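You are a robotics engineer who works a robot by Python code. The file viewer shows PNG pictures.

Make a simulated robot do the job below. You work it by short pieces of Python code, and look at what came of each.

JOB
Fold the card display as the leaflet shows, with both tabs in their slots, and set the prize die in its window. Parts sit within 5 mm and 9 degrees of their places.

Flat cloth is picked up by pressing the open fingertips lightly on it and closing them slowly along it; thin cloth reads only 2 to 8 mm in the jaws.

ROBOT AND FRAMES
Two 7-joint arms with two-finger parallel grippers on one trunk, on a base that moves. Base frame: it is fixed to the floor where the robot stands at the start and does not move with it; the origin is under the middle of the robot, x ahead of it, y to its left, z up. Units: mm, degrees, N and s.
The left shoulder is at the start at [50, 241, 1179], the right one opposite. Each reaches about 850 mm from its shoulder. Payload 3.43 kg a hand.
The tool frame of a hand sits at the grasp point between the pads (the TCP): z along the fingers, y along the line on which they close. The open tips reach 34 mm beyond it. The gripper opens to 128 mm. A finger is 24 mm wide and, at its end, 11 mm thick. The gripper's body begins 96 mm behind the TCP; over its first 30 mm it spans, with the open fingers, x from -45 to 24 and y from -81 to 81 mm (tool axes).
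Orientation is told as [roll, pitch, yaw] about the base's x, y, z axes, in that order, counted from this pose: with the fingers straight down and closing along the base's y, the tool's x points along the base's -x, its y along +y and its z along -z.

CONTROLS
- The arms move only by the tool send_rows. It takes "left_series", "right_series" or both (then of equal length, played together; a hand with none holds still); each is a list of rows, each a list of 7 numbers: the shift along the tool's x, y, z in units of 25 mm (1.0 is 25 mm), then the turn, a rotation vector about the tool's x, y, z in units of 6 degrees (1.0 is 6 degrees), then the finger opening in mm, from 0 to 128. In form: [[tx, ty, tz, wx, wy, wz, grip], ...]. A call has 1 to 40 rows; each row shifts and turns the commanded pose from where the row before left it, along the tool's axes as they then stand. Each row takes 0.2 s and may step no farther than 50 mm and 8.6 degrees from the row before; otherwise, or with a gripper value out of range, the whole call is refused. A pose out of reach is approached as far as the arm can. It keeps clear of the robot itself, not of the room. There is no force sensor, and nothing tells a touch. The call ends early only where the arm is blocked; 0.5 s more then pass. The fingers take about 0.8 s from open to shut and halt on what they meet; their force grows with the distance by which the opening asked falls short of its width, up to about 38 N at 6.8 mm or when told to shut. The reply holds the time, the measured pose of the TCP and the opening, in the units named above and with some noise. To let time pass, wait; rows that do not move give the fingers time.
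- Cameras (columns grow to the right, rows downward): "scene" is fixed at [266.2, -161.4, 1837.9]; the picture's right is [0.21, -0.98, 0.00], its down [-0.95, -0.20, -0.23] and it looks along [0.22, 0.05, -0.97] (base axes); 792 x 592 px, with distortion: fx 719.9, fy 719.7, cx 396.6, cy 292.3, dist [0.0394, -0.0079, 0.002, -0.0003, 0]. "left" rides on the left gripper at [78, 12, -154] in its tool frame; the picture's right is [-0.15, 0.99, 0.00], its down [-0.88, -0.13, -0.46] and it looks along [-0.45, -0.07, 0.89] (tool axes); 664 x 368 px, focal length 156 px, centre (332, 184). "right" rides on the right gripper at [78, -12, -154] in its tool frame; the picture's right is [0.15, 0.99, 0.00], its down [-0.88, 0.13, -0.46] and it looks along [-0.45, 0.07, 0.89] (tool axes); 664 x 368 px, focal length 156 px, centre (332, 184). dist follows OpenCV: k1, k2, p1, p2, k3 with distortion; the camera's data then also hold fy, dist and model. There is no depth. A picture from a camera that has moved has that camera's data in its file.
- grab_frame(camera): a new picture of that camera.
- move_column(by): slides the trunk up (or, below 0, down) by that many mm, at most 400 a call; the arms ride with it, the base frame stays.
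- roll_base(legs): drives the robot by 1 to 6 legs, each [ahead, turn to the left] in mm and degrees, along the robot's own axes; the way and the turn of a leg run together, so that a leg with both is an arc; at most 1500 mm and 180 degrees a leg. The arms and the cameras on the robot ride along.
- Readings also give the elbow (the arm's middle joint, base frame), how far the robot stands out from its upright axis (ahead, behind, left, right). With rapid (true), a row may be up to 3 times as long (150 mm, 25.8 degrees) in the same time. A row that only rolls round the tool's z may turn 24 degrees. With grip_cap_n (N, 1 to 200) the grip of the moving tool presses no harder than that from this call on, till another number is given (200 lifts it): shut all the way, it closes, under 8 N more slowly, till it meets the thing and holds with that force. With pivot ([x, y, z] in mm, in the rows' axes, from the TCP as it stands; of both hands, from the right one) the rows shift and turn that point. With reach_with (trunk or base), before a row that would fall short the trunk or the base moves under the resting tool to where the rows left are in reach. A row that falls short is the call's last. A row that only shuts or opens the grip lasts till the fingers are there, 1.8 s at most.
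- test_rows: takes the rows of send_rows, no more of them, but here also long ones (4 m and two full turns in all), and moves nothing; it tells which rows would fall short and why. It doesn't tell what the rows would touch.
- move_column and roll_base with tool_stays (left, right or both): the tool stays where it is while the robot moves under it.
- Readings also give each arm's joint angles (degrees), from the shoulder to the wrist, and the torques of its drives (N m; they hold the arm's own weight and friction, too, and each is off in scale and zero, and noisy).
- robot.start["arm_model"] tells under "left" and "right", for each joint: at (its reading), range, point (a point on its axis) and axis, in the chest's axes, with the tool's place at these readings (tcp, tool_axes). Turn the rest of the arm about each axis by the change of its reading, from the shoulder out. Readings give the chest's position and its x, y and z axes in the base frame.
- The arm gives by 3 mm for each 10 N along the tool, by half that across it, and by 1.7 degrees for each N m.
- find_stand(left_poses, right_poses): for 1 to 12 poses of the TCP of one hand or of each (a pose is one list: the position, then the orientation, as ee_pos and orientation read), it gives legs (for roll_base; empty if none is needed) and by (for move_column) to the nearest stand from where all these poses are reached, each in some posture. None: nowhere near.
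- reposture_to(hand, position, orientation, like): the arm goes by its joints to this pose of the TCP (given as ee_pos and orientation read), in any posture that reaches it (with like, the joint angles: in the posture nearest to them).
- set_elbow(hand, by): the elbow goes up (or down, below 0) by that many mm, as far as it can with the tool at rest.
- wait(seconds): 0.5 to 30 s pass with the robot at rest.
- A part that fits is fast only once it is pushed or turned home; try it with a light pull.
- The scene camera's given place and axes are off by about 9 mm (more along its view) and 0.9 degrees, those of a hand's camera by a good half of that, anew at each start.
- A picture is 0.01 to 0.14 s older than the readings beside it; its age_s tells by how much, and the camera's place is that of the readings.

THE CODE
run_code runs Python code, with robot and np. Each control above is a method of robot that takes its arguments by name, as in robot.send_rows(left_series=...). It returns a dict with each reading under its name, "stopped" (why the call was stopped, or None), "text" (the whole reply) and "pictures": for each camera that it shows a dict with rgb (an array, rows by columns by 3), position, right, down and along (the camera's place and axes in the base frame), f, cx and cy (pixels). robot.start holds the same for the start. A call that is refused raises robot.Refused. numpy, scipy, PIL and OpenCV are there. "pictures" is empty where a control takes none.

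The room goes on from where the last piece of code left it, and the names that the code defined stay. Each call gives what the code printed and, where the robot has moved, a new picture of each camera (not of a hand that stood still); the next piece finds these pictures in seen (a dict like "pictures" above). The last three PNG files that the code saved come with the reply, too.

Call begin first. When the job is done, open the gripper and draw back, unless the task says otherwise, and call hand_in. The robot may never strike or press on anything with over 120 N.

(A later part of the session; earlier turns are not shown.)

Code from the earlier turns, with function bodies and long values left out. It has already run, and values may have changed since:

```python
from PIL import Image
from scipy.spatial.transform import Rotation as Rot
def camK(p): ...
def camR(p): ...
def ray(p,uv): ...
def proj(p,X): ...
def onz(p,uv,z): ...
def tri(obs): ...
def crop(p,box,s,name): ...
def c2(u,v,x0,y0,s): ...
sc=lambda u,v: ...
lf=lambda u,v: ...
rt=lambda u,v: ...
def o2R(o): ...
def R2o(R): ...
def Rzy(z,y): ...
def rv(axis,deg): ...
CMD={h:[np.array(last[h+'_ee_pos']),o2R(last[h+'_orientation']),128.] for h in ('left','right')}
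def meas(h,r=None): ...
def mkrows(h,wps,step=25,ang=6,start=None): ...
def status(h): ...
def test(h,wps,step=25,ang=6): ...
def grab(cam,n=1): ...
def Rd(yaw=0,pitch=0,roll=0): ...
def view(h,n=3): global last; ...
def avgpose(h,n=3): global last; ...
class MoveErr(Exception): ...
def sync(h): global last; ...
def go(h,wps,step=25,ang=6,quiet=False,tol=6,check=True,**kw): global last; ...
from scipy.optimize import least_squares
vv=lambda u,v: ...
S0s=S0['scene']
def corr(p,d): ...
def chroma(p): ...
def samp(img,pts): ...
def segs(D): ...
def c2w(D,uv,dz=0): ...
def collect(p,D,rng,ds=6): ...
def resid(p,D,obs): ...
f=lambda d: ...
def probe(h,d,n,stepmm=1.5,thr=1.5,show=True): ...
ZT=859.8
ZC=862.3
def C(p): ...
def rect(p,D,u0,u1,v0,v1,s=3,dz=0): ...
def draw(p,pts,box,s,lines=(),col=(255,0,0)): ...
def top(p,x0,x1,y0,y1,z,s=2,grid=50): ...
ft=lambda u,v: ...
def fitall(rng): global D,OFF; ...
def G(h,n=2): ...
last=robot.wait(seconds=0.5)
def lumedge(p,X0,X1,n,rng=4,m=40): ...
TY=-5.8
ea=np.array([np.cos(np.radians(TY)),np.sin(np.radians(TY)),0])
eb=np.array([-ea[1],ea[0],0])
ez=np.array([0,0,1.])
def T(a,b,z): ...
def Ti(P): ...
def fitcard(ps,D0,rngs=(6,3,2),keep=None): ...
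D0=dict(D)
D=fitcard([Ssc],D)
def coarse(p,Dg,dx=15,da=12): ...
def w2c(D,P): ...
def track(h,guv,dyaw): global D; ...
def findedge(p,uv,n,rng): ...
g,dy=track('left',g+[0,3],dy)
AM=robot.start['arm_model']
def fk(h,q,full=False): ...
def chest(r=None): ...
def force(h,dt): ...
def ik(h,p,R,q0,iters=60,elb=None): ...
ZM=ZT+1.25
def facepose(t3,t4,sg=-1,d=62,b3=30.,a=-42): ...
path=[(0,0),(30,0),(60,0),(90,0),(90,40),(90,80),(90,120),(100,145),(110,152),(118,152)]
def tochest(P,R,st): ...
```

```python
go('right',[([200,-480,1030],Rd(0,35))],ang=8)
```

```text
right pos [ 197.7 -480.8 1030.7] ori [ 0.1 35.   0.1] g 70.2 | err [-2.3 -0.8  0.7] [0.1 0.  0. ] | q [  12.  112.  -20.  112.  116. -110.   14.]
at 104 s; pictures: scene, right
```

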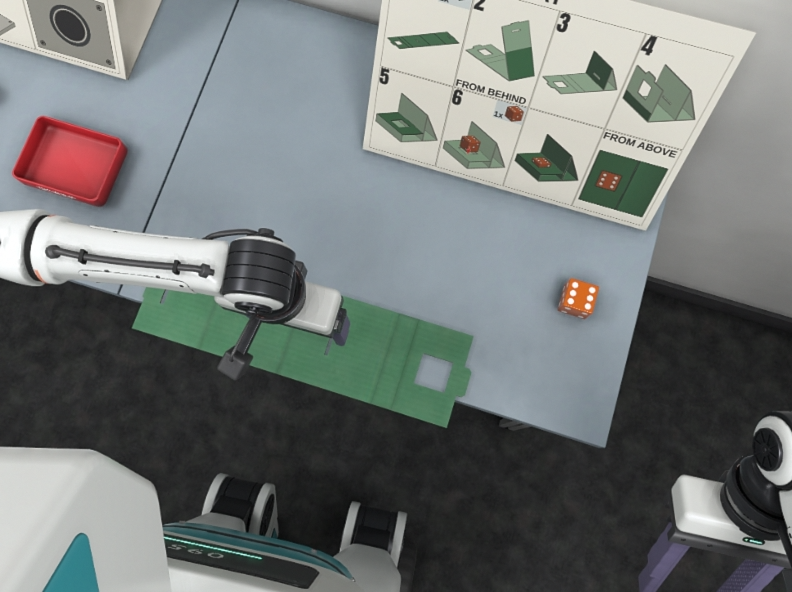

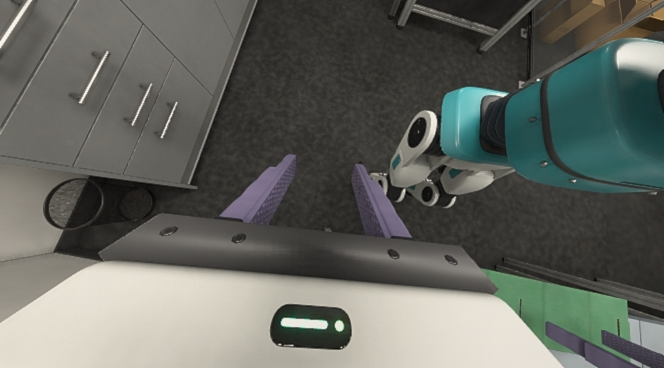

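```python
p=G('right',1)
for uv in ((400,26),(481,52),(440,14),(195,187),(250,10)): print(onz(C(p),uv,0))
d=onz(C(p),(400,26),0)[0]
if d<-800:
    go('right',[([330,-400,1030],Rd(0,0))],ang=8)
    last=robot.roll_base(legs=[[-260,0]]);print(last['text'])
    sync('left');sync('right')
```

```text
[-1505.2    63.2     0. ]
[-1405.3   883.9     0. ]
[-1738.4   455.9     0. ]
[  202.5 -1363.7     0. ]
[-1347.2 -1269.7     0. ]
right pos [ 328.8 -398.8 1029.6] ori [ 0.   0.4 -0.1] g 70.2 | err [-1.2  1.2 -0.4] [ 0.   0.4 -0.1] | q [  5. 113.  -1. 122. 112. -82.  29.]
clock: 108.5
left_ee_pos: [137.9, 9.6, 950.1]
left_orientation: [-0.2, 0.1, -3.8]
left_grip_width: 104.3
left_joint angles: [91.9, 16.0, -91.0, 101.4, 91.9, -89.1, 81.5]
left_joint torques: [14.47, -0.9, 6.12, 0.11, -0.04, -0.12, 0.25]
left_elbow: [90.9, 309.8, 1188.5]
right_ee_pos: [69.2, -399.2, 1028.9]
right_orientation: [0.1, 0.0, -0.1]
right_grip_width: 70.2
right_joint angles: [5.6, 112.9, -1.4, 121.7, 112.0, -81.9, 28.9]
right_joint torques: [4.22, 10.7, 3.32, -1.78, 0.05, 0.08, 0.06]
right_elbow: [-200.4, -527.7, 1300.3]
trunk travel left (down, up): [-350.0, 51.0]
robot x, y, heading: [-261.9, -0.6, 0.0]
stands out: [443.0, 280.0, 356.0, 599.0]
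chest position: [-260.0, 0.8, 1178.4]
chest axes: [[1.0, -0.0001, 0.0003], [0.0001, 1.0, 0.0], [-0.0003, 0.0, 1.0]]
at 110 s; pictures: scene, right, left
```

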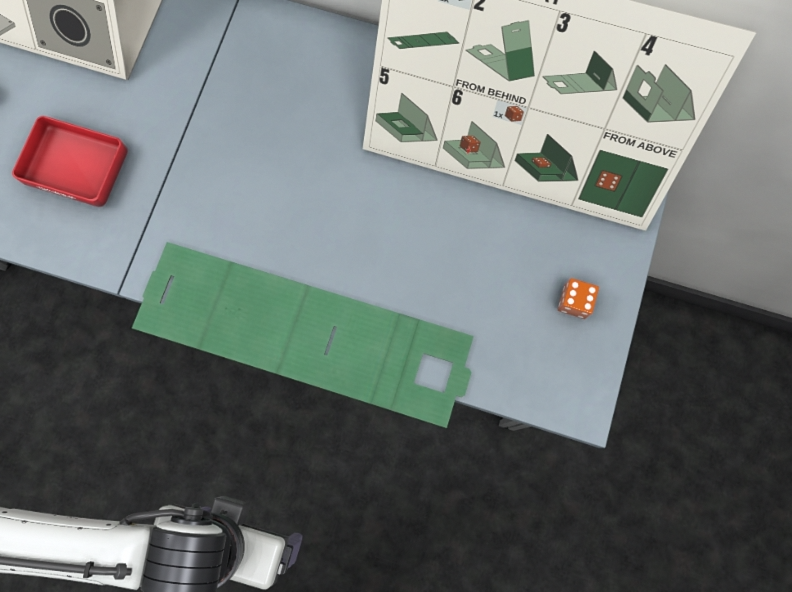

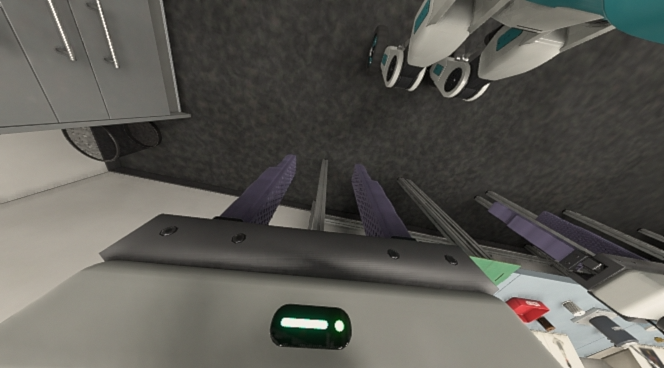

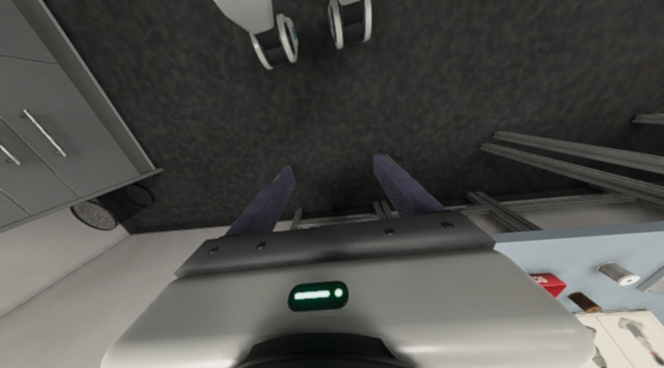

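```python
Sflat=G('scene',5);D=fitcard([Sflat],D,(3,2))
def profile(p,D,v0,v1,u0=-20,u1=470,s=5):
    im=rect(p,D,u0,u1,v0,v1,s).astype(float);return u0+np.arange(im.shape[1])/s,im.mean(0)
def creases(p,D,us=(79,107,241,356)):
    u,pr=profile(p,D,26,58);u,pr2=profile(p,D,-58,-26);l=(pr+pr2)[:,1];out=[]
    for c in us:
        m=abs(u-c)<7;bg=np.polyval(np.polyfit(u[m&(abs(u-c)>4.5)],l[m&(abs(u-c)>4.5)],1),u[m]);w=np.clip(bg-l[m],0,None)**2;out.append((u[m]*w).sum()/w.sum())
    u,pr=profile(p,D,-15,15);ch=pr[:,1]-(pr[:,0]+pr[:,2])/2
    for c in (187,429):
        m=abs(u-c)<8;w=np.clip(np.median(ch[abs(u-c)<20])-ch[m],0,None);out+=[(u[m]*w).sum()/w.sum(),w.sum()/5/np.median(ch[abs(u-c)<20])]
    return np.array(out)
print(creases(Sflat,D));print(creases(S0s,D0))
last=robot.move_column(by=-70);sync('left');sync('right')
Pf,Rf=facepose(0,0,a=-115)
Rh=Rzy(ea,eb)
go('left',[([200,170,900],Rd(TY,-45),50),(Pf+[0,0,20],Rh),(Pf,Rf)],ang=8)
```

```text
card u0: a 25.7 b -210.9 ang 89.89 [205] rms 0.16
[ 78.4 106.6 241.1 355.7 186.3   4.3 427.8   5.5]
[ 78.1 106.2 240.8 355.4 186.3   4.2 428.1   5.1]
left pos [273.7 217.6 861.1] ori [-90.    0.2  84.4] g 50.5 | err [-0.   0.   0.1] [-0.2  0.   0.2] | q [ -2.  37. -29. 118. -52. -33. 172.]
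at 117 s; pictures: scene, right, left
```

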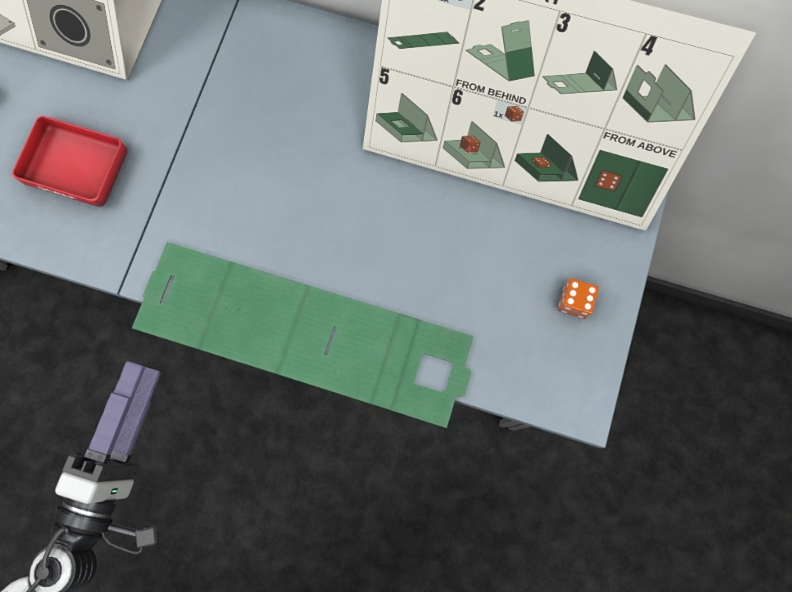

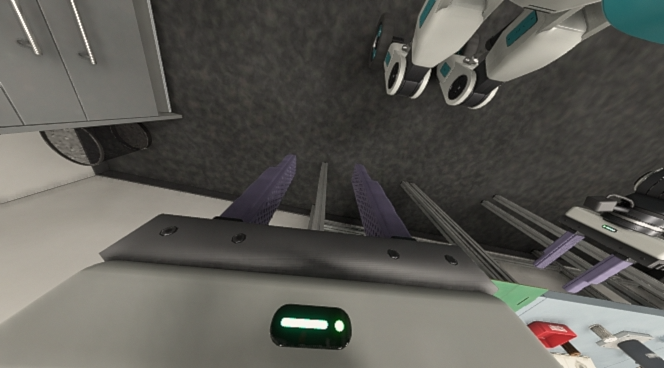

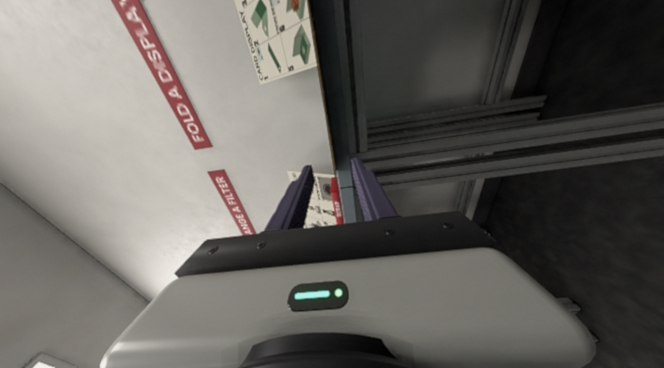

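```python
U2,US,U3,U4=106.4,186.4,241.4,355.5;LB=114.1
def holdpose(a,b,lean=42,skew=30,up=0,side=1):
    hd=np.sin(np.radians(skew))*ea+side*np.cos(np.radians(skew))*eb
    z=np.sin(np.radians(lean))*hd-np.cos(np.radians(lean))*ez
    x=-np.cos(np.radians(lean))*hd-np.sin(np.radians(lean))*ez
    R=np.column_stack([x,np.cross(z,x),z])
    return T(a,b,ZC+12*np.sin(np.radians(lean))+up)-34*z,R
Ph,Rh=holdpose(45,-72,up=25)
go('right',[([200,-300,1020],Rd(20,-20),50),(Ph+[0,0,50],Rh),(Ph,Rh)],ang=8)
def facepose(t3,t4,d=66,a=-42,b3=None,dz=0):
    b3=B3 if b3 is None else b3
    ph=np.radians(t3+t4);t=np.radians(t3)
    P=T(a,b3+LB*np.cos(t)+d*np.cos(ph),ZM+dz+LB*np.sin(t)+d*np.sin(ph))
    x=-(np.cos(ph)*eb+np.sin(ph)*ez);return P,np.column_stack([x,np.cross(ea,x),ea])
B3=Ti(c2w(D,(U3,0))[0])[1];print(B3)
path=[(0,0),(30,0),(60,0),(90,0),(90,40),(90,80),(90,120),(90,151),(105,151),(118.8,151.2)]
r=test('left',[facepose(*x) for x in path],step=100,ang=50)
```

```text
Traceback (most recent call last):
  File "code30", line 10, in <module>
    go('right',[([200,-300,1020],Rd(20,-20),50),(Ph+[0,0,50],Rh),(Ph,Rh)],ang=8)
    ~~^^^^^^^^^^^^^^^^^^^^^^^^^^^^^^^^^^^^^^^^^^^^^^^^^^^^^^^^^^^^^^^^^^^^^^^^^^
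  File "code10", line 16, in go
    raise MoveErr('not sent (chunk %d): '%i+t['text'][:500])
MoveErr: not sent (chunk 0): right hand would fall short: row 19, 20, 21 (row 19: joint 1, 2 at its end (1 is at the shoulder); short by 17.0 mm and 2.0 degrees; another posture of the arm reaches the last pose; with reach_with the robot looks for a place from which the rows are in reach)
at 117 s; pictures: scene
```

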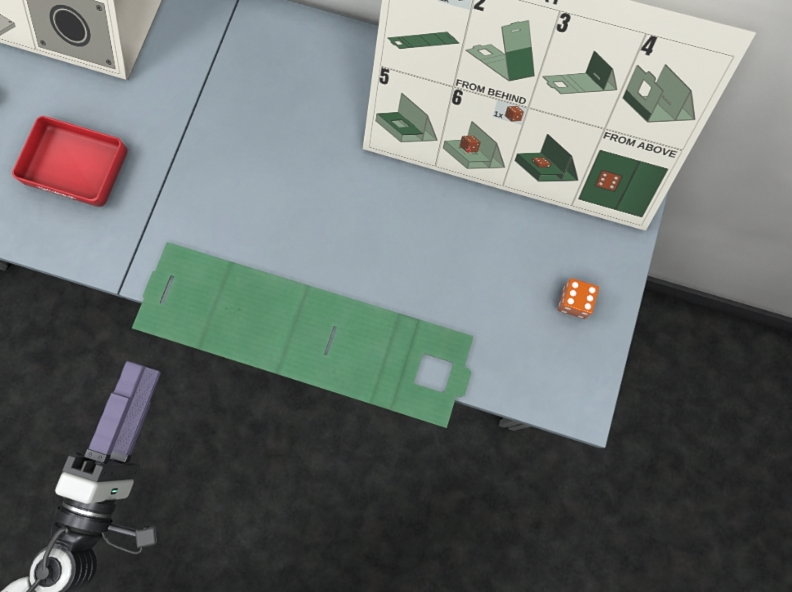

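```python
def ikw(h,P,R,q0,**k):
    c,A=chest();return ik(h,A.T@(np.array(P)-c),A.T@R,q0,**k)
print(ikw('right',Ph,Rh,[80,30,-80,80,50,-50,20]))
q,e=ikw('right',[170,-300,1020],Rd(20,-20),[80,40,-80,100,50,-60,30]);print(q,e)
def repost(h,P,R,like):
    global last
    last=robot.reposture_to(hand=h,position=[float(x) for x in P],orientation=[float(x) for x in R2o(R)],like=[float(x) for x in like])
    CMD[h]=[np.array(P,float),R,CMD[h][2]];print(last['stopped']);status(h)
repost('right',[170,-300,1020],Rd(20,-20),q)
go('right',[(Ph+[0,0,50],Rh,50),(Ph,Rh)],ang=8)
def facepose(t3,t4,d=66,a=-42,b3=None,dz=0):
    b3=B3 if b3 is None else b3
    ph=np.radians(t3+t4);t=np.radians(t3)
    P=T(a,b3+LB*np.cos(t)+d*np.cos(ph),ZM+dz+LB*np.sin(t)+d*np.sin(ph))
    x=-(np.cos(ph)*eb+np.sin(ph)*ez);return P,np.column_stack([x,np.cross(ea,x),ea])
B3=Ti(c2w(D,(U3,0))[0])[1];print(B3)
path=[(0,0),(30,0),(60,0),(90,0),(90,40),(90,80),(90,120),(90,151),(105,151),(118.8,151.2)]
r=test('left',[facepose(*x) for x in path],step=100,ang=50)
```

```text
(array([ 75.3,  32.3, -67.3,  74.4,  86.2, -60.1, -18.3]), np.float64(1.1510069846992765e-15))
[103.4  72.5 -78.5 119.1  96.3 -91.4  28. ] 3.466476415226578e-16
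None
right pos [ 170.2 -300.8 1020.5] ori [  0.  -20.1  20. ] g 70.2 | err [ 0.2 -0.8  0.5] [ 0.  -0.1  0. ] | q [ 99.  72. -73. 119.  96. -93.  28.]
right pos [390.5 -94.4 920.7] ori [ -0.2 -42.   54.4] g 50.3 | err [-0.9  0.2  0.1] [-0.1 -0.1  0.1] | q [ 80.  34. -76.  75.  92. -55. -18.]
30.452825481974475
10 every row is in reach
at 124 s; pictures: scene, right
```

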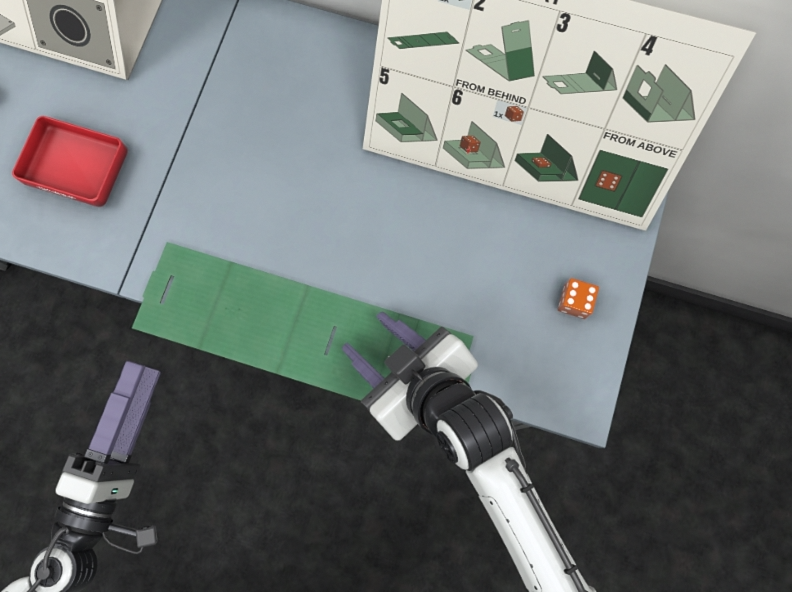

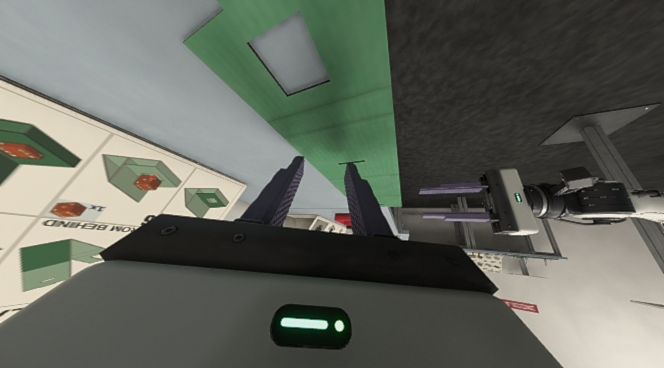

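```python
p=G('right');_=fitcard([p],D,(4,3,2))
Ph,Rh=holdpose(46,-28,up=25);go('right',[(Ph,Rh)])
Ph,Rh=holdpose(46,-28,up=6);go('right',[(Ph,Rh)],step=8)
probe('right',[0,0,-1],10,thr=2.5)
print(Ti(meas('right')[0]),Ti(holdpose(46,-28)[0]))
```

```text
card u0: a 27.5 b -210.0 ang 90.09 [156] rms 0.47
right pos [396.4 -51.  920.9] ori [ -0.2 -41.9  54.3] g 50.3 | err [-0.4 -0.   0.3] [-0.2 -0.1 -0. ] | q [ 81.  28. -77.  72.  89. -55. -14.]
right pos [395.3 -51.3 901.8] ori [ -0.1 -41.9  54.4] g 50.3 | err [-1.5 -0.3  0.2] [-0.1 -0.   0.1] | q [ 79.  28. -77.  72.  88. -53. -15.]
[396.8 -51.  900.1] [396.6 -50.4 900.3] lag 0.2 [12.26 -0.03  4.34  1.37  0.16  0.74  0.06]
[396.8 -51.  898.6] [395.6 -50.9 898.3] lag -0.3 [12.46  0.21  4.32  1.63  0.16  0.74  0.07]
[396.8 -51.  897.1] [396.5 -51.6 897. ] lag -0.1 [12.5   0.21  4.37  1.46  0.16  0.75  0.03]
[396.8 -51.  895.6] [396.7 -50.8 897.1] lag 1.5 [12.02  0.01  4.31  1.15  0.2   0.58 -0.01]
[396.8 -51.  894.1] [396.6 -50.9 896.9] lag 2.8 [10.84  0.79  3.66  1.68  0.08  0.44 -0.02]
[ 34.4 -47.7 896.9] [ 34.6 -47.7 895.6]
at 129 s; pictures: scene, right
```

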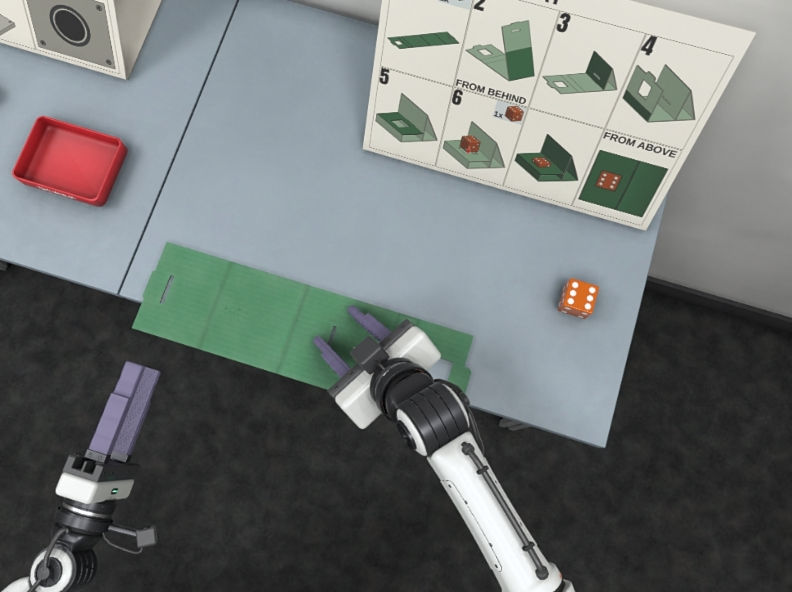

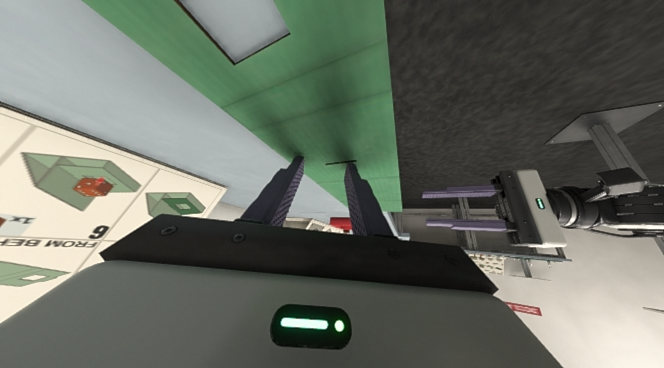

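```python
go('right',[(CMD['right'][0]-[0,0,2],None)],step=2,tol=9);print(last['right_joint torques'])
def servo(h,P,R,n=3,tol=0.5,quiet=False):
    for i in range(n):
        p,r=meas(h);e=P-p;er=Rot.from_matrix(R@r.T)
        if np.linalg.norm(e)<tol and np.degrees(er.magnitude())<0.35: break
        go(h,[(CMD[h][0]+e*0.8,Rot.from_rotvec(er.as_rotvec()*0.8).as_matrix()@CMD[h][1])],quiet=True,check=False,tol=10)
    p,r=meas(h)
    if not quiet: print('servo',h,'T-err',Ti(p)-Ti(P),np.degrees(Rot.from_matrix(r@R.T).as_rotvec()))
Pf,Rf=facepose(0,0,a=-85);go('left',[(Pf,Rf,30)],step=10)
Pf,Rf=facepose(0,0,a=-43);go('left',[(Pf,Rf)],step=8)
servo('left',Pf,Rf)
s=G('scene');l=G('left');r_=G('right')
def tippts(h,g=None):
    P,R=meas(h);g=(last[h+'_grip_width'] if g is None else g)/2
    return np.array([P+R@np.array([a,b*(g+c),34]) for a in(-12,12) for b in(-1,1) for c in (0,11)])
Image.fromarray(draw(s,proj(C(s),tippts('left')),(100,260,230,400),7)).save('a.png')
Image.fromarray(draw(l,proj(C(l),np.array([T(-39.3,b,z) for b in (100,130,160,190,220,243) for z in (ZT,ZC)])),(270,90,400,240),7)).save('b.png')
```

```text
right pos [396.6 -50.9 896.8] ori [ -0.2 -42.2  54.4] g 50.3 | err [-0.2  0.1  4.7] [ 0.1 -0.2  0.1] | q [ 78.  27. -77.  71.  88. -52. -15.]
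[9.65, 0.51, 2.91, 1.5, 0.01, 0.23, -0.03]
left pos [303.7 218.8 862.8] ori [-90.3   0.   84.4] g 30.2 | err [-0.2  0.7  1.8] [-0.  -0.3  0.2] | q [  1.  32. -26. 112. -48. -28. 165.]
left pos [345.4 213.3 861.6] ori [-90.1   0.   84.4] g 30.2 | err [-0.3 -0.5  0.6] [-0.  -0.1  0.2] | q [  6.  24. -22. 104. -40. -23. 153.]
servo left T-err [-1.2 -2.1  0.7] [ 0.   0.2 -0.1]
at 134 s; pictures: scene, left, a.png, b.png
```

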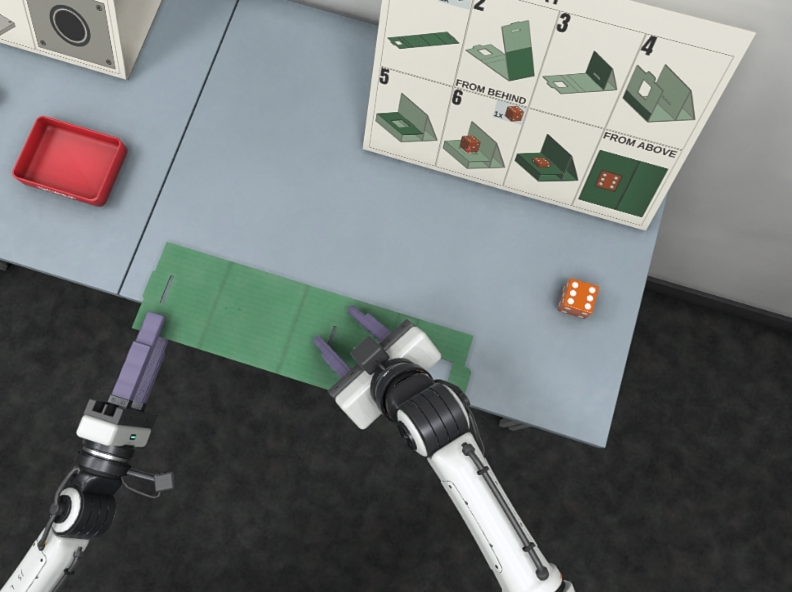

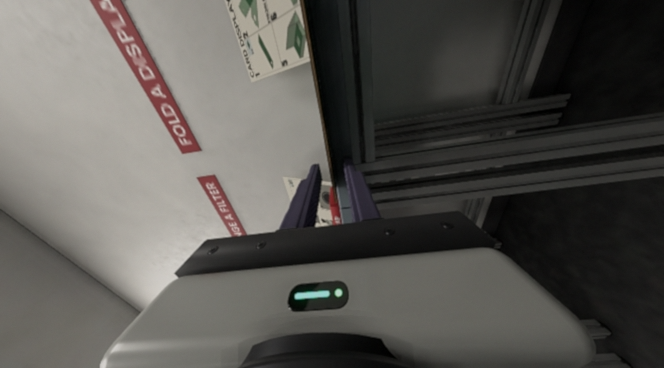

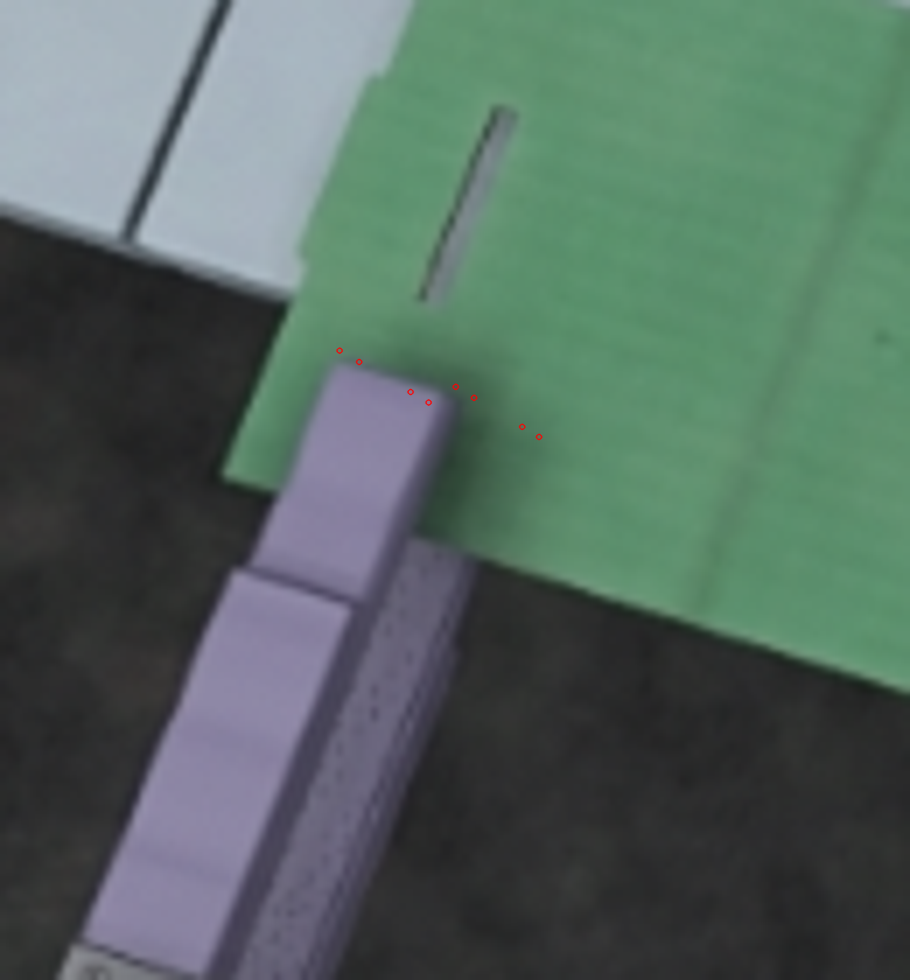

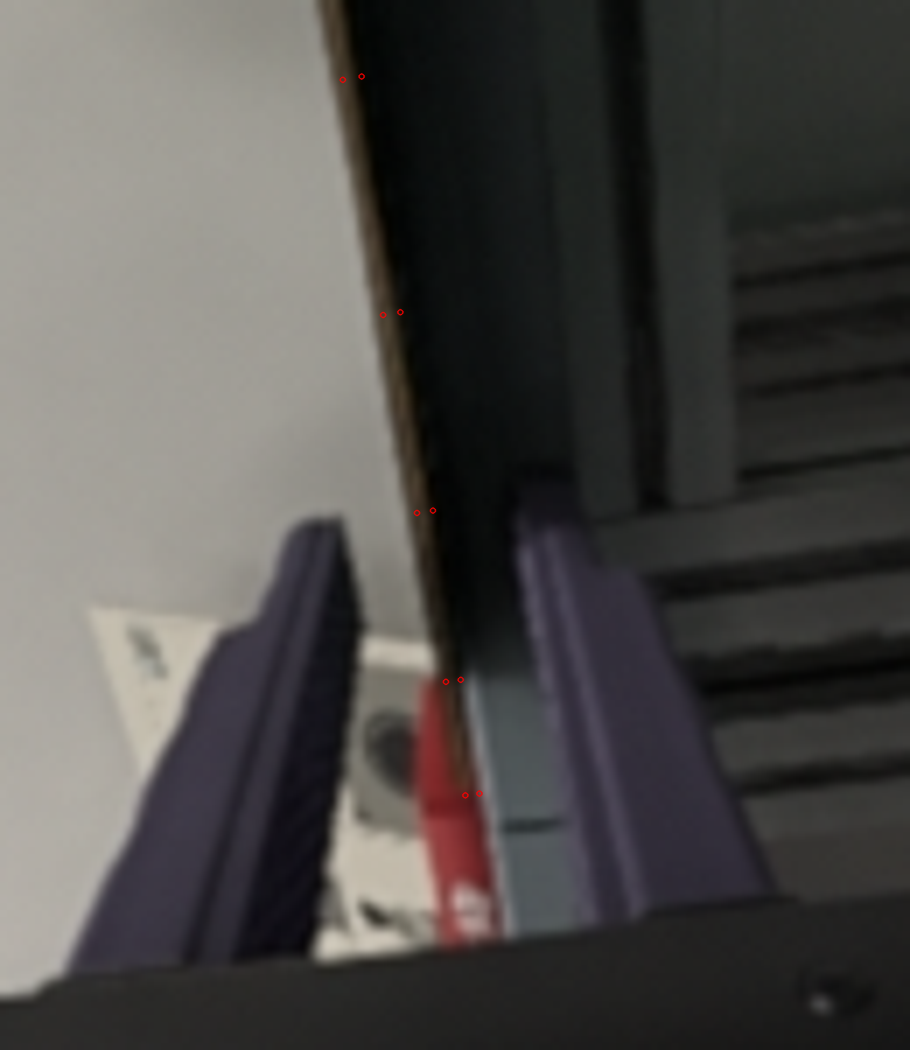

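```python
for i in range(2):
    last=robot.wait(seconds=0.5);print(Ti(meas('left')[0]),Ti(CMD['left'][0]),Ti(Pf))
go('left',[(None,None,0)],grip_cap_n=30);last=robot.wait(seconds=0.8);status('left')
P,R=meas('left');t=Ti(P);DG=t[1]-(B3+LB);AG=t[0];print('d',DG,'a',AG,'z',t[2],last['left_joint torques'])
BIAS={'left':np.zeros(3),'right':np.zeros(3)}
def arc(a,b,n): return [tuple(np.array(a)+(np.array(b)-a)*i/n) for i in range(1,n+1)]
def fold(seq,**k):
    w=[]
    for x in seq:
        P,R=facepose(*x,d=DG,a=AG,**k);w.append((P+BIAS['left'],R))
    go('left',w,step=14,ang=5,quiet=True)
    P,R=facepose(*seq[-1],d=DG,a=AG,**k);p,r=meas('left')
    print(np.array(seq[-1]),'T-err',Ti(p)-Ti(P),np.degrees(Rot.from_matrix(r@R.T).as_rotvec()),'q',np.array(last['left_joint angles']).round(),'tq',np.array2string(np.array(last['left_joint torques']),precision=2),'g',last['left_grip_width'])
BIAS['left']=(CMD['left'][0]-P)*0.5;print(BIAS)
fold(arc((0,0),(15,0),8))
```

```text
[-44.2 208.7 861.8] [-43.9 210.4 860.6] [-43.  210.6 861. ]
[-44.2 208.7 861.8] [-43.9 210.4 860.6] [-43.  210.6 861. ]
left pos [344.7 213.9 861.1] ori [-90.    0.   84.1] g 2.5 | err [-0.1  0.1  0.5] [ 0.1 -0.2 -0. ] | q [  5.  22. -20. 104. -37. -21. 148.]
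left pos [344.6 213.9 861.1] ori [-90.1   0.   84.1] g 2.0 | err [-0.2  0.1  0.5] [ 0.  -0.3 -0. ] | q [  5.  22. -20. 104. -37. -21. 148.]
d 65.96828582016872 a -44.100245986962804 z 861.1 [7.9, 0.84, 2.22, 5.86, -0.23, 0.23, 0.25]
{'left': array([ 0.1, -0.1, -0.2]), 'right': array([0., 0., 0.])}
[15.  0.] T-err [-0.7  0.3  0.1] [-0.2 -0.3 -0.2] q [ 11.  30. -27. 111. -32. -32. 136.] tq [11.25  1.99  4.64  6.91 -0.9   0.63  0.37] g 2.0
at 140 s; pictures: scene, left
```

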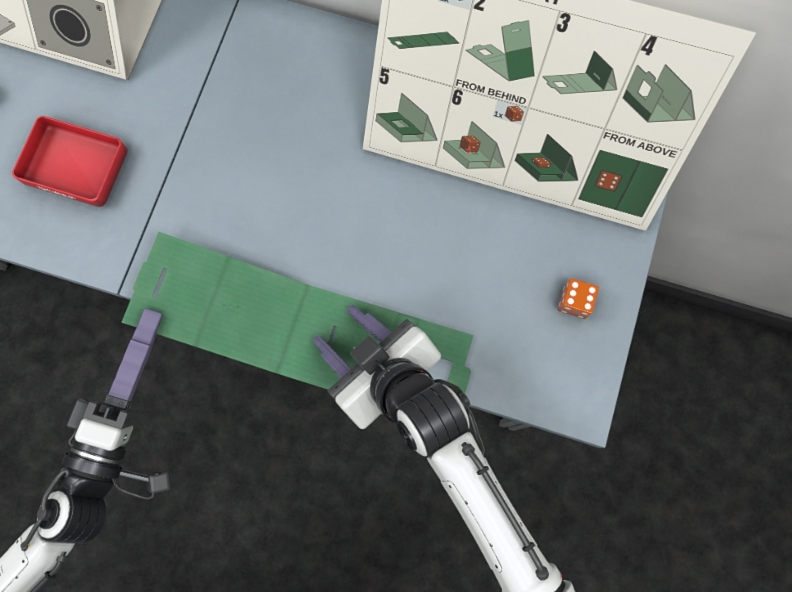

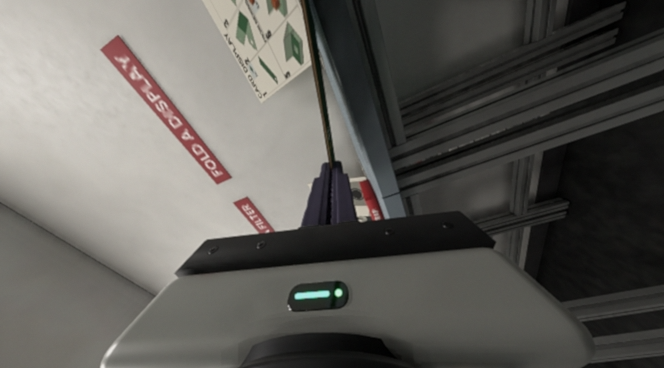

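```python
def cardmodel(D,t1=0,t2=0,t3=0,t4=0):
    # returns dict of panel -> function(u_local,v,off)->world ; fold angles in deg
    a=np.radians(D['yaw']);eu=np.array([np.cos(a),np.sin(a),0]);ev=np.array([-eu[1],eu[0],0]);O=np.array([D['x'],D['y'],ZM+D.get('dz',0)])
    def fr(o,ang,sg):
        r=np.radians(ang);d=sg*np.cos(r)*eu+np.sin(r)*ez;n=-sg*np.sin(r)*eu+np.cos(r)*ez
        return lambda s,v,off=0:o+d*s+ev*v+n*off
    M={'base':fr(O+eu*U2,0,1),'back':fr(O+eu*U3,t3,1),'wall':fr(O+eu*U2,t2,-1)}
    M['face']=fr(M['back'](LB,0),t3+t4,1);M['deck']=fr(M['wall'](28,0),t1+t2,-1);return M
OUTL={'base':[[(0,65),(135,65),(135,-65),(0,-65),(0,65)],[(77.8,21.3),(82.2,21.3),(82.2,-21.3),(77.8,-21.3),(77.8,21.3)]],
 'back':[[(0,65),(LB,65),(LB,-65),(0,-65)]],'wall':[[(0,65),(28,65),(28,-65),(0,-65)]],
 'face':[[(0,65),(98.7,65),(98.7,19.6),(101.3,18),(101.3,-18),(98.7,-19.6),(98.7,-65),(0,-65)],[(69.7,21.3),(74.7,21.3),(74.7,-21.3),(69.7,-21.3),(69.7,21.3)]],
 'deck':[[(0,65),(78.4,65),(78.4,19.6),(86,19.6),(89.5,16),(89.5,-16),(86,-19.6),(78.4,-19.6),(78.4,-65),(0,-65)],[(18.8,21.6),(62,21.6),(62,-21.6),(18.8,-21.6),(18.8,21.6)]]}
def overlay(p,M,box,s,which=None,flip=False):
    q=C(p);L=[]
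    for k in which or M:
        for poly in OUTL[k]:
            X=np.array([M[k](*x) for x in poly])
            if ((X-q['position'])@q['along']).min()>10: L.append(proj(q,X))
    im=draw(p,[],box,s,L);raw=draw(p,[],box,s)
    im=(0.5*im+0.5*raw).astype(np.uint8)
    return np.ascontiguousarray(im[::-1,::-1]) if flip else im
def save(im,n): Image.fromarray(im).save(n)
fold(arc((15,0),(55,8),16))
s=G('scene');r_=G('right');M=cardmodel(D,t3=55,t4=8)
save(overlay(s,M,(110,200,490,440),4),'a.png');save(overlay(r_,M,(200,60,520,320),4,flip=True),'b.png')
```

```text
[55.  8.] T-err [-1.1 -0.4 -0.3] [-0.1 -0.1  0. ] q [ 38.  33. -50. 121. -22. -61.  91.] tq [12.7  -0.39  5.82  4.8  -1.4   0.7   0.33] g 2.0
at 143 s; pictures: scene, left, a.png, b.png
```

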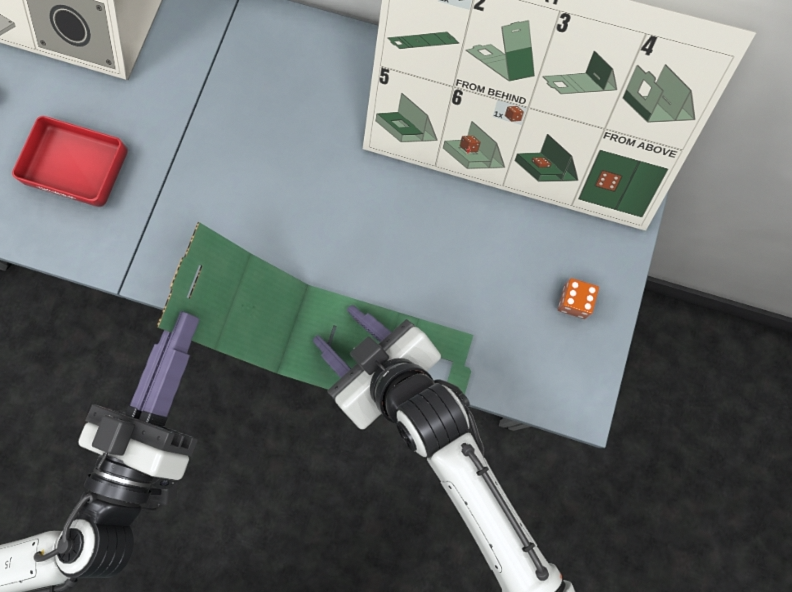

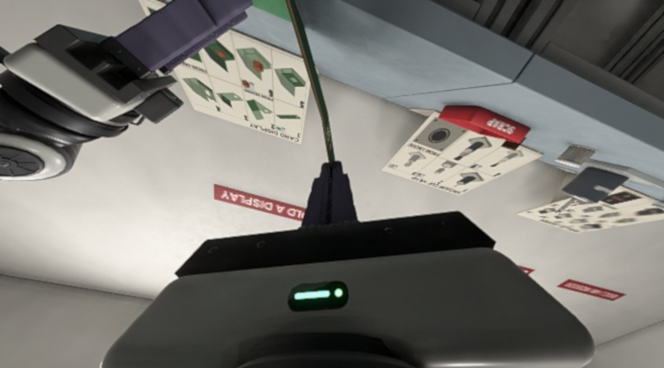

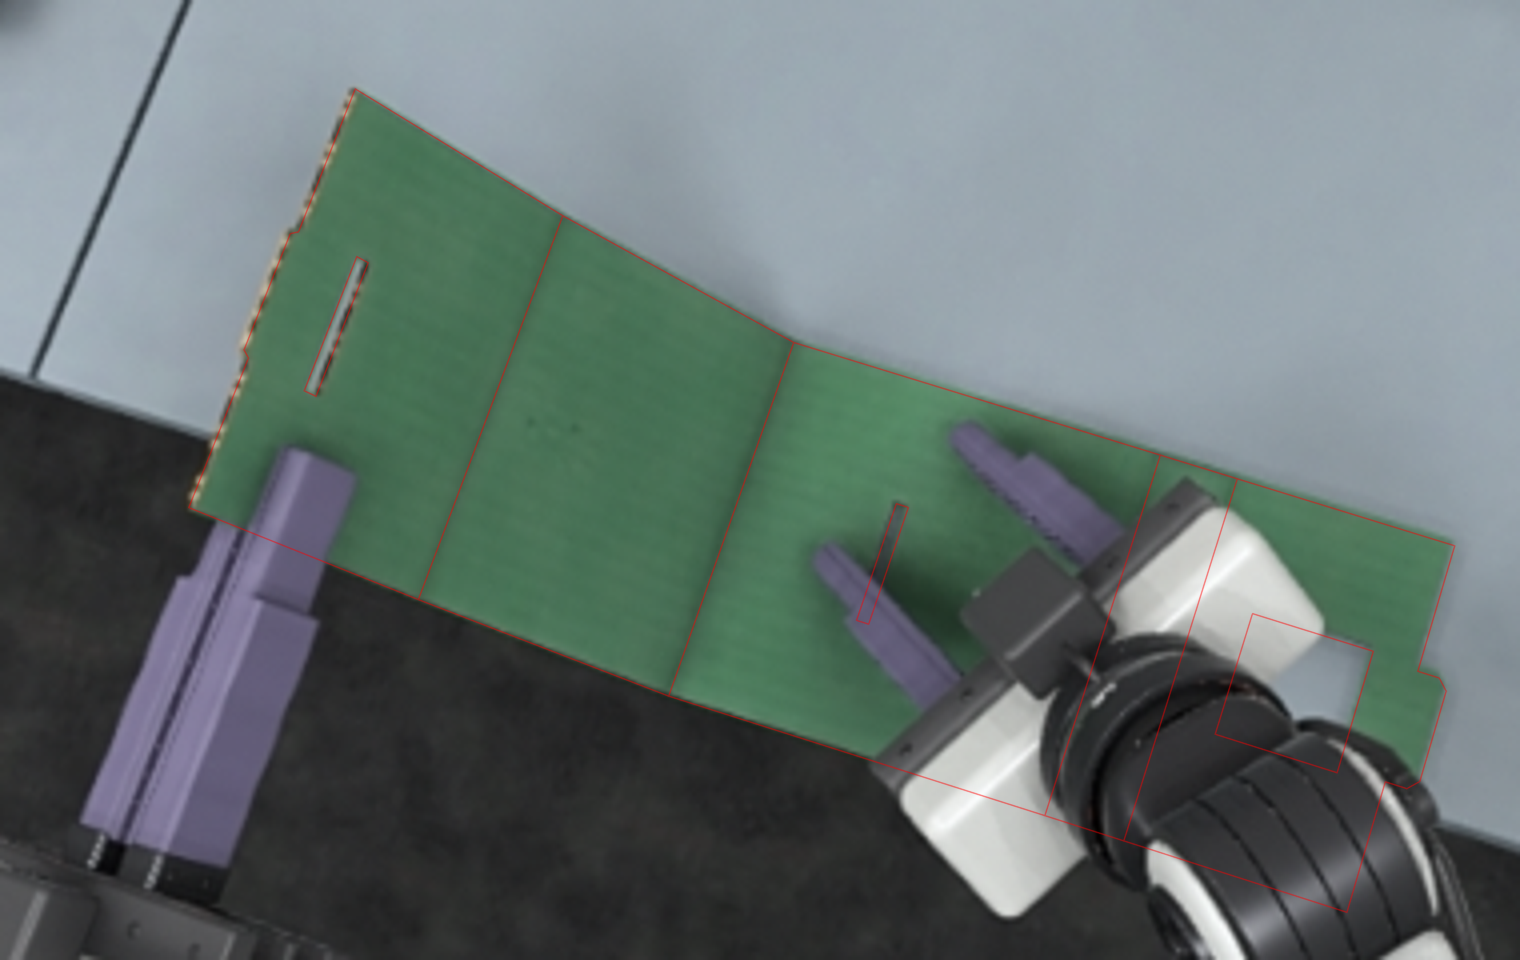

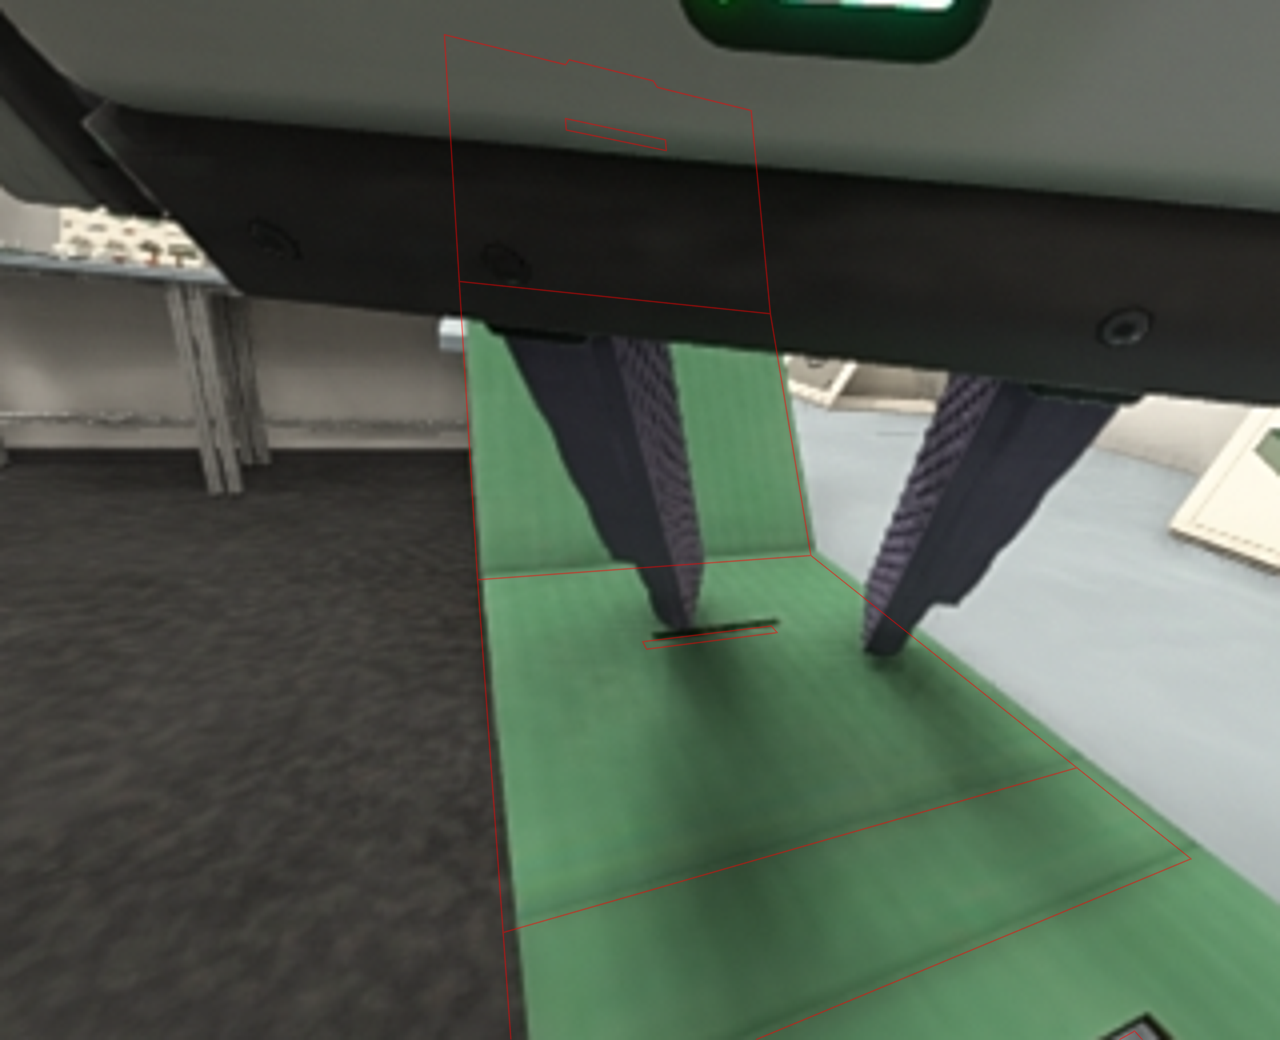

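```python
fold(arc((55,8),(90,5),14))
go('left',[(None,None,20)],quiet=True);go('left',[(None,None,50)],quiet=True);go('left',[(None,None,80)],quiet=True)
last=robot.wait(seconds=1)
s=G('scene');l=G('left');M=cardmodel(D,t3=90,t4=5)
save(overlay(s,M,(110,200,490,440),4),'a.png')
```

```text
[90.  5.] T-err [ 0.1  0.6 -1.8] [ 0.1 -0.1 -0. ] q [ 53.  20. -65. 115. -24. -77.  62.] tq [14.53 -3.22  4.9   4.   -1.2   0.74  0.19] g 2.0
at 150 s; pictures: scene, left, a.png
```

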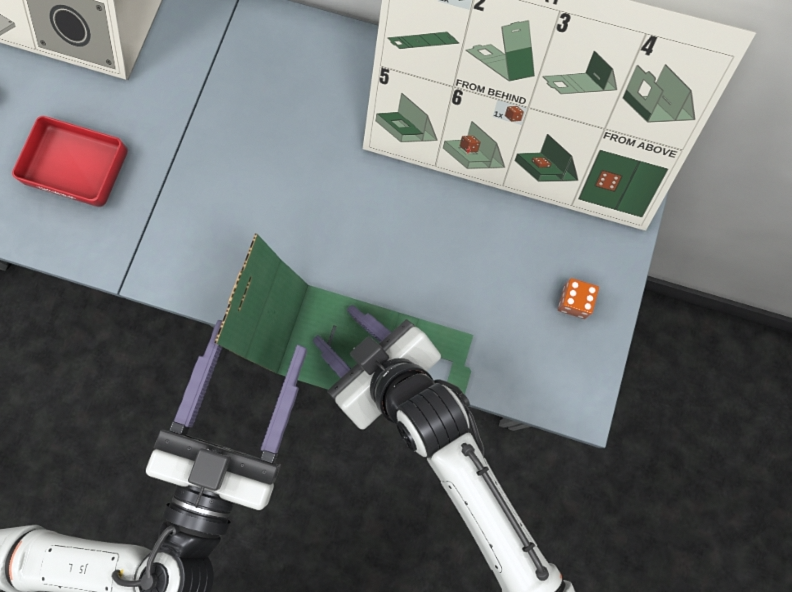

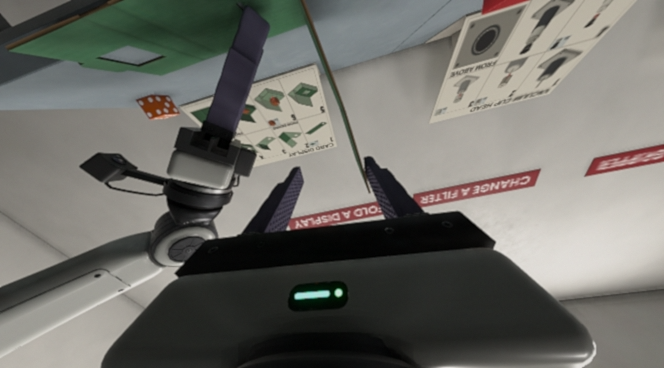

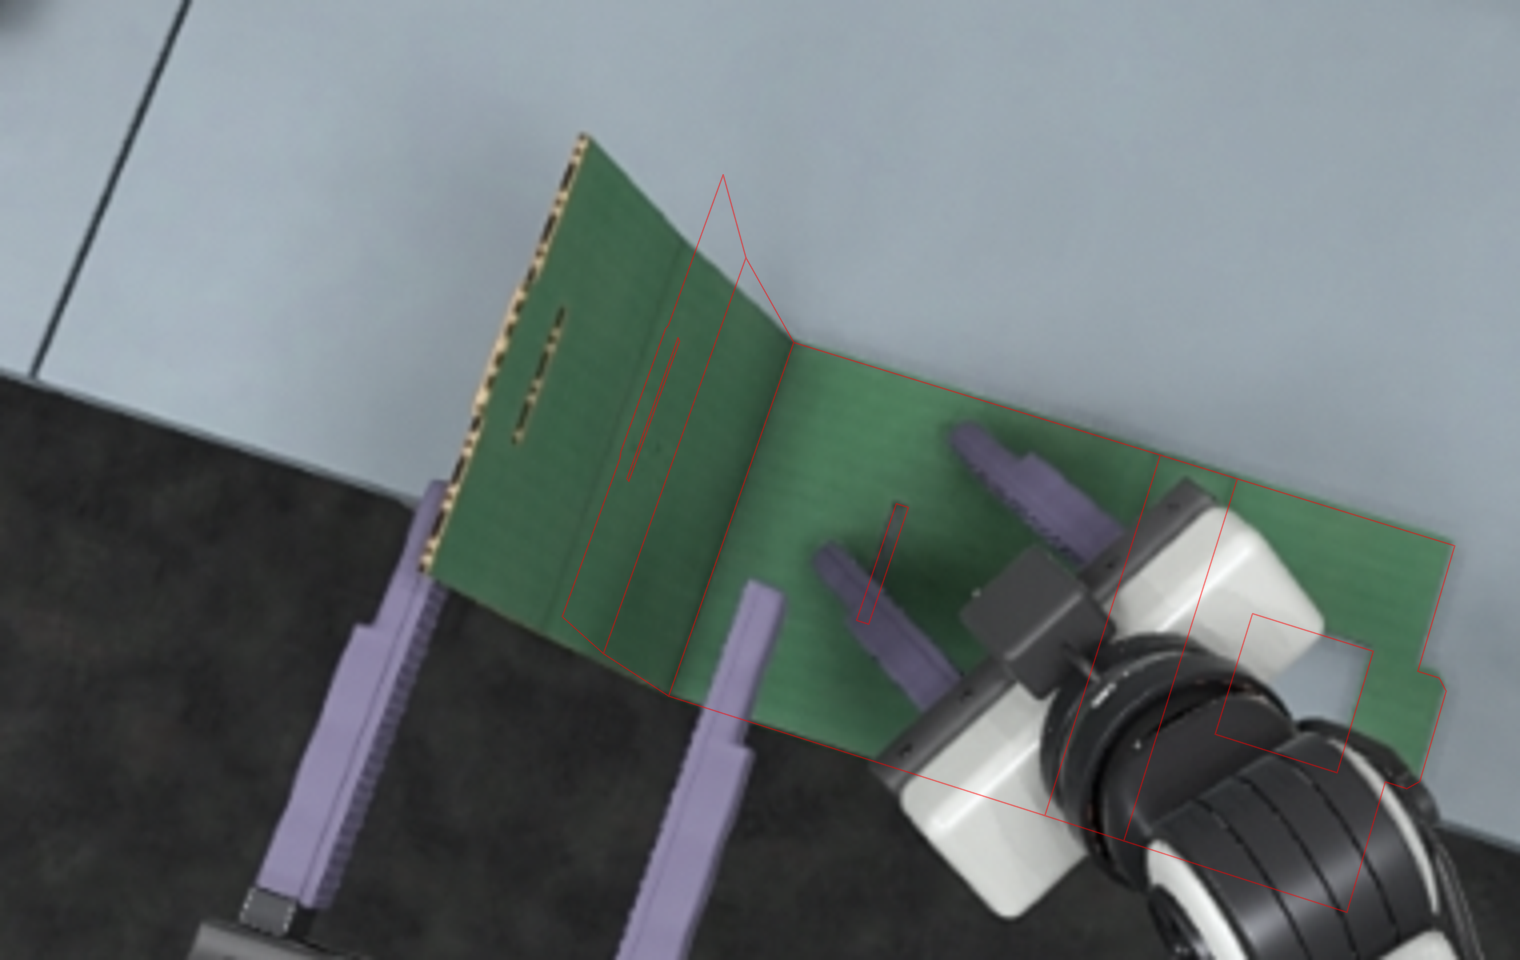

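```python
fold(arc((90,5),(66,0),10))
last=robot.wait(seconds=1)
def fitfold(ps,ang,free,edges,Dd=None,rngs=(5,3,2),pose=False,show=True):
    # edges: list of (panel,(s0,v0),(s1,v1)); silhouette edges between green and non-green
    ang=dict(ang);Dd=dict(Dd or D)
    for rng in rngs:
        M=cardmodel(Dd,**ang);obs=[]
        for p in ps:
            chroma(p);q=C(p)
            for k,a,b in edges:
                a,b=np.array(a,float),np.array(b,float)
                for f in np.linspace(0,1,max(3,int(np.linalg.norm(b-a)/6))):
                    x=a+(b-a)*f;X=np.array([M[k](*x),M[k](*(x+(b-a)/np.linalg.norm(b-a)))])
                    if ((X-q['position'])@q['along']).min()<30: continue
                    U=proj(q,X);t=U[1]-U[0];t/=np.linalg.norm(t);n=np.array([-t[1],t[0]])
                    for sg in (1,-1):
                        e=findedge(q,U[0],sg*n,rng)
                        if e is not None: obs.append((q,k,x,e,n));break
        keys=list(free)+(['x','y','yaw'] if pose else [])
        def unp(x):
            A=dict(ang);E=dict(Dd)
            for k,v in zip(keys,x): (A if k in free else E)[k]=v
            return A,E
        def f(x):
            A,E=unp(x);M=cardmodel(E,**A);return np.array([(proj(q,M[k](*xx))[0]-e)@n for q,k,xx,e,n in obs])/.4
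        s=least_squares(f,[ang[k] if k in free else Dd[k] for k in keys],loss='soft_l1');ang,Dd=unp(s.x)
    t=Ti([Dd['x'],Dd['y'],0])
    if show: print({k:round(float(v),1) for k,v in ang.items()},'u0: a %.1f b %.1f ang %.2f'%(t[0],t[1],Dd['yaw']-TY),len(obs),'rms %.2f'%(0.4*np.sqrt(np.mean(s.fun**2))))
    return ang,Dd
s=G('scene');l=G('left')
save(overlay(s,cardmodel(D,t3=70,t4=0),(110,200,490,440),4),'a.png')
save(overlay(l,cardmodel(D,t3=70,t4=0),(220,0,460,240),4,['back','face']),'b.png')
```

```text
[66.  0.] T-err [ 0.7 -2.6  0.2] [ 0.3 -0.1 -0.2] q [ 42.  30. -53. 120. -22. -65.  86.] tq [11.98 -0.83  4.88  4.23 -1.03  0.41  0.24] g 80.3
at 154 s; pictures: scene, left, a.png, b.png
```

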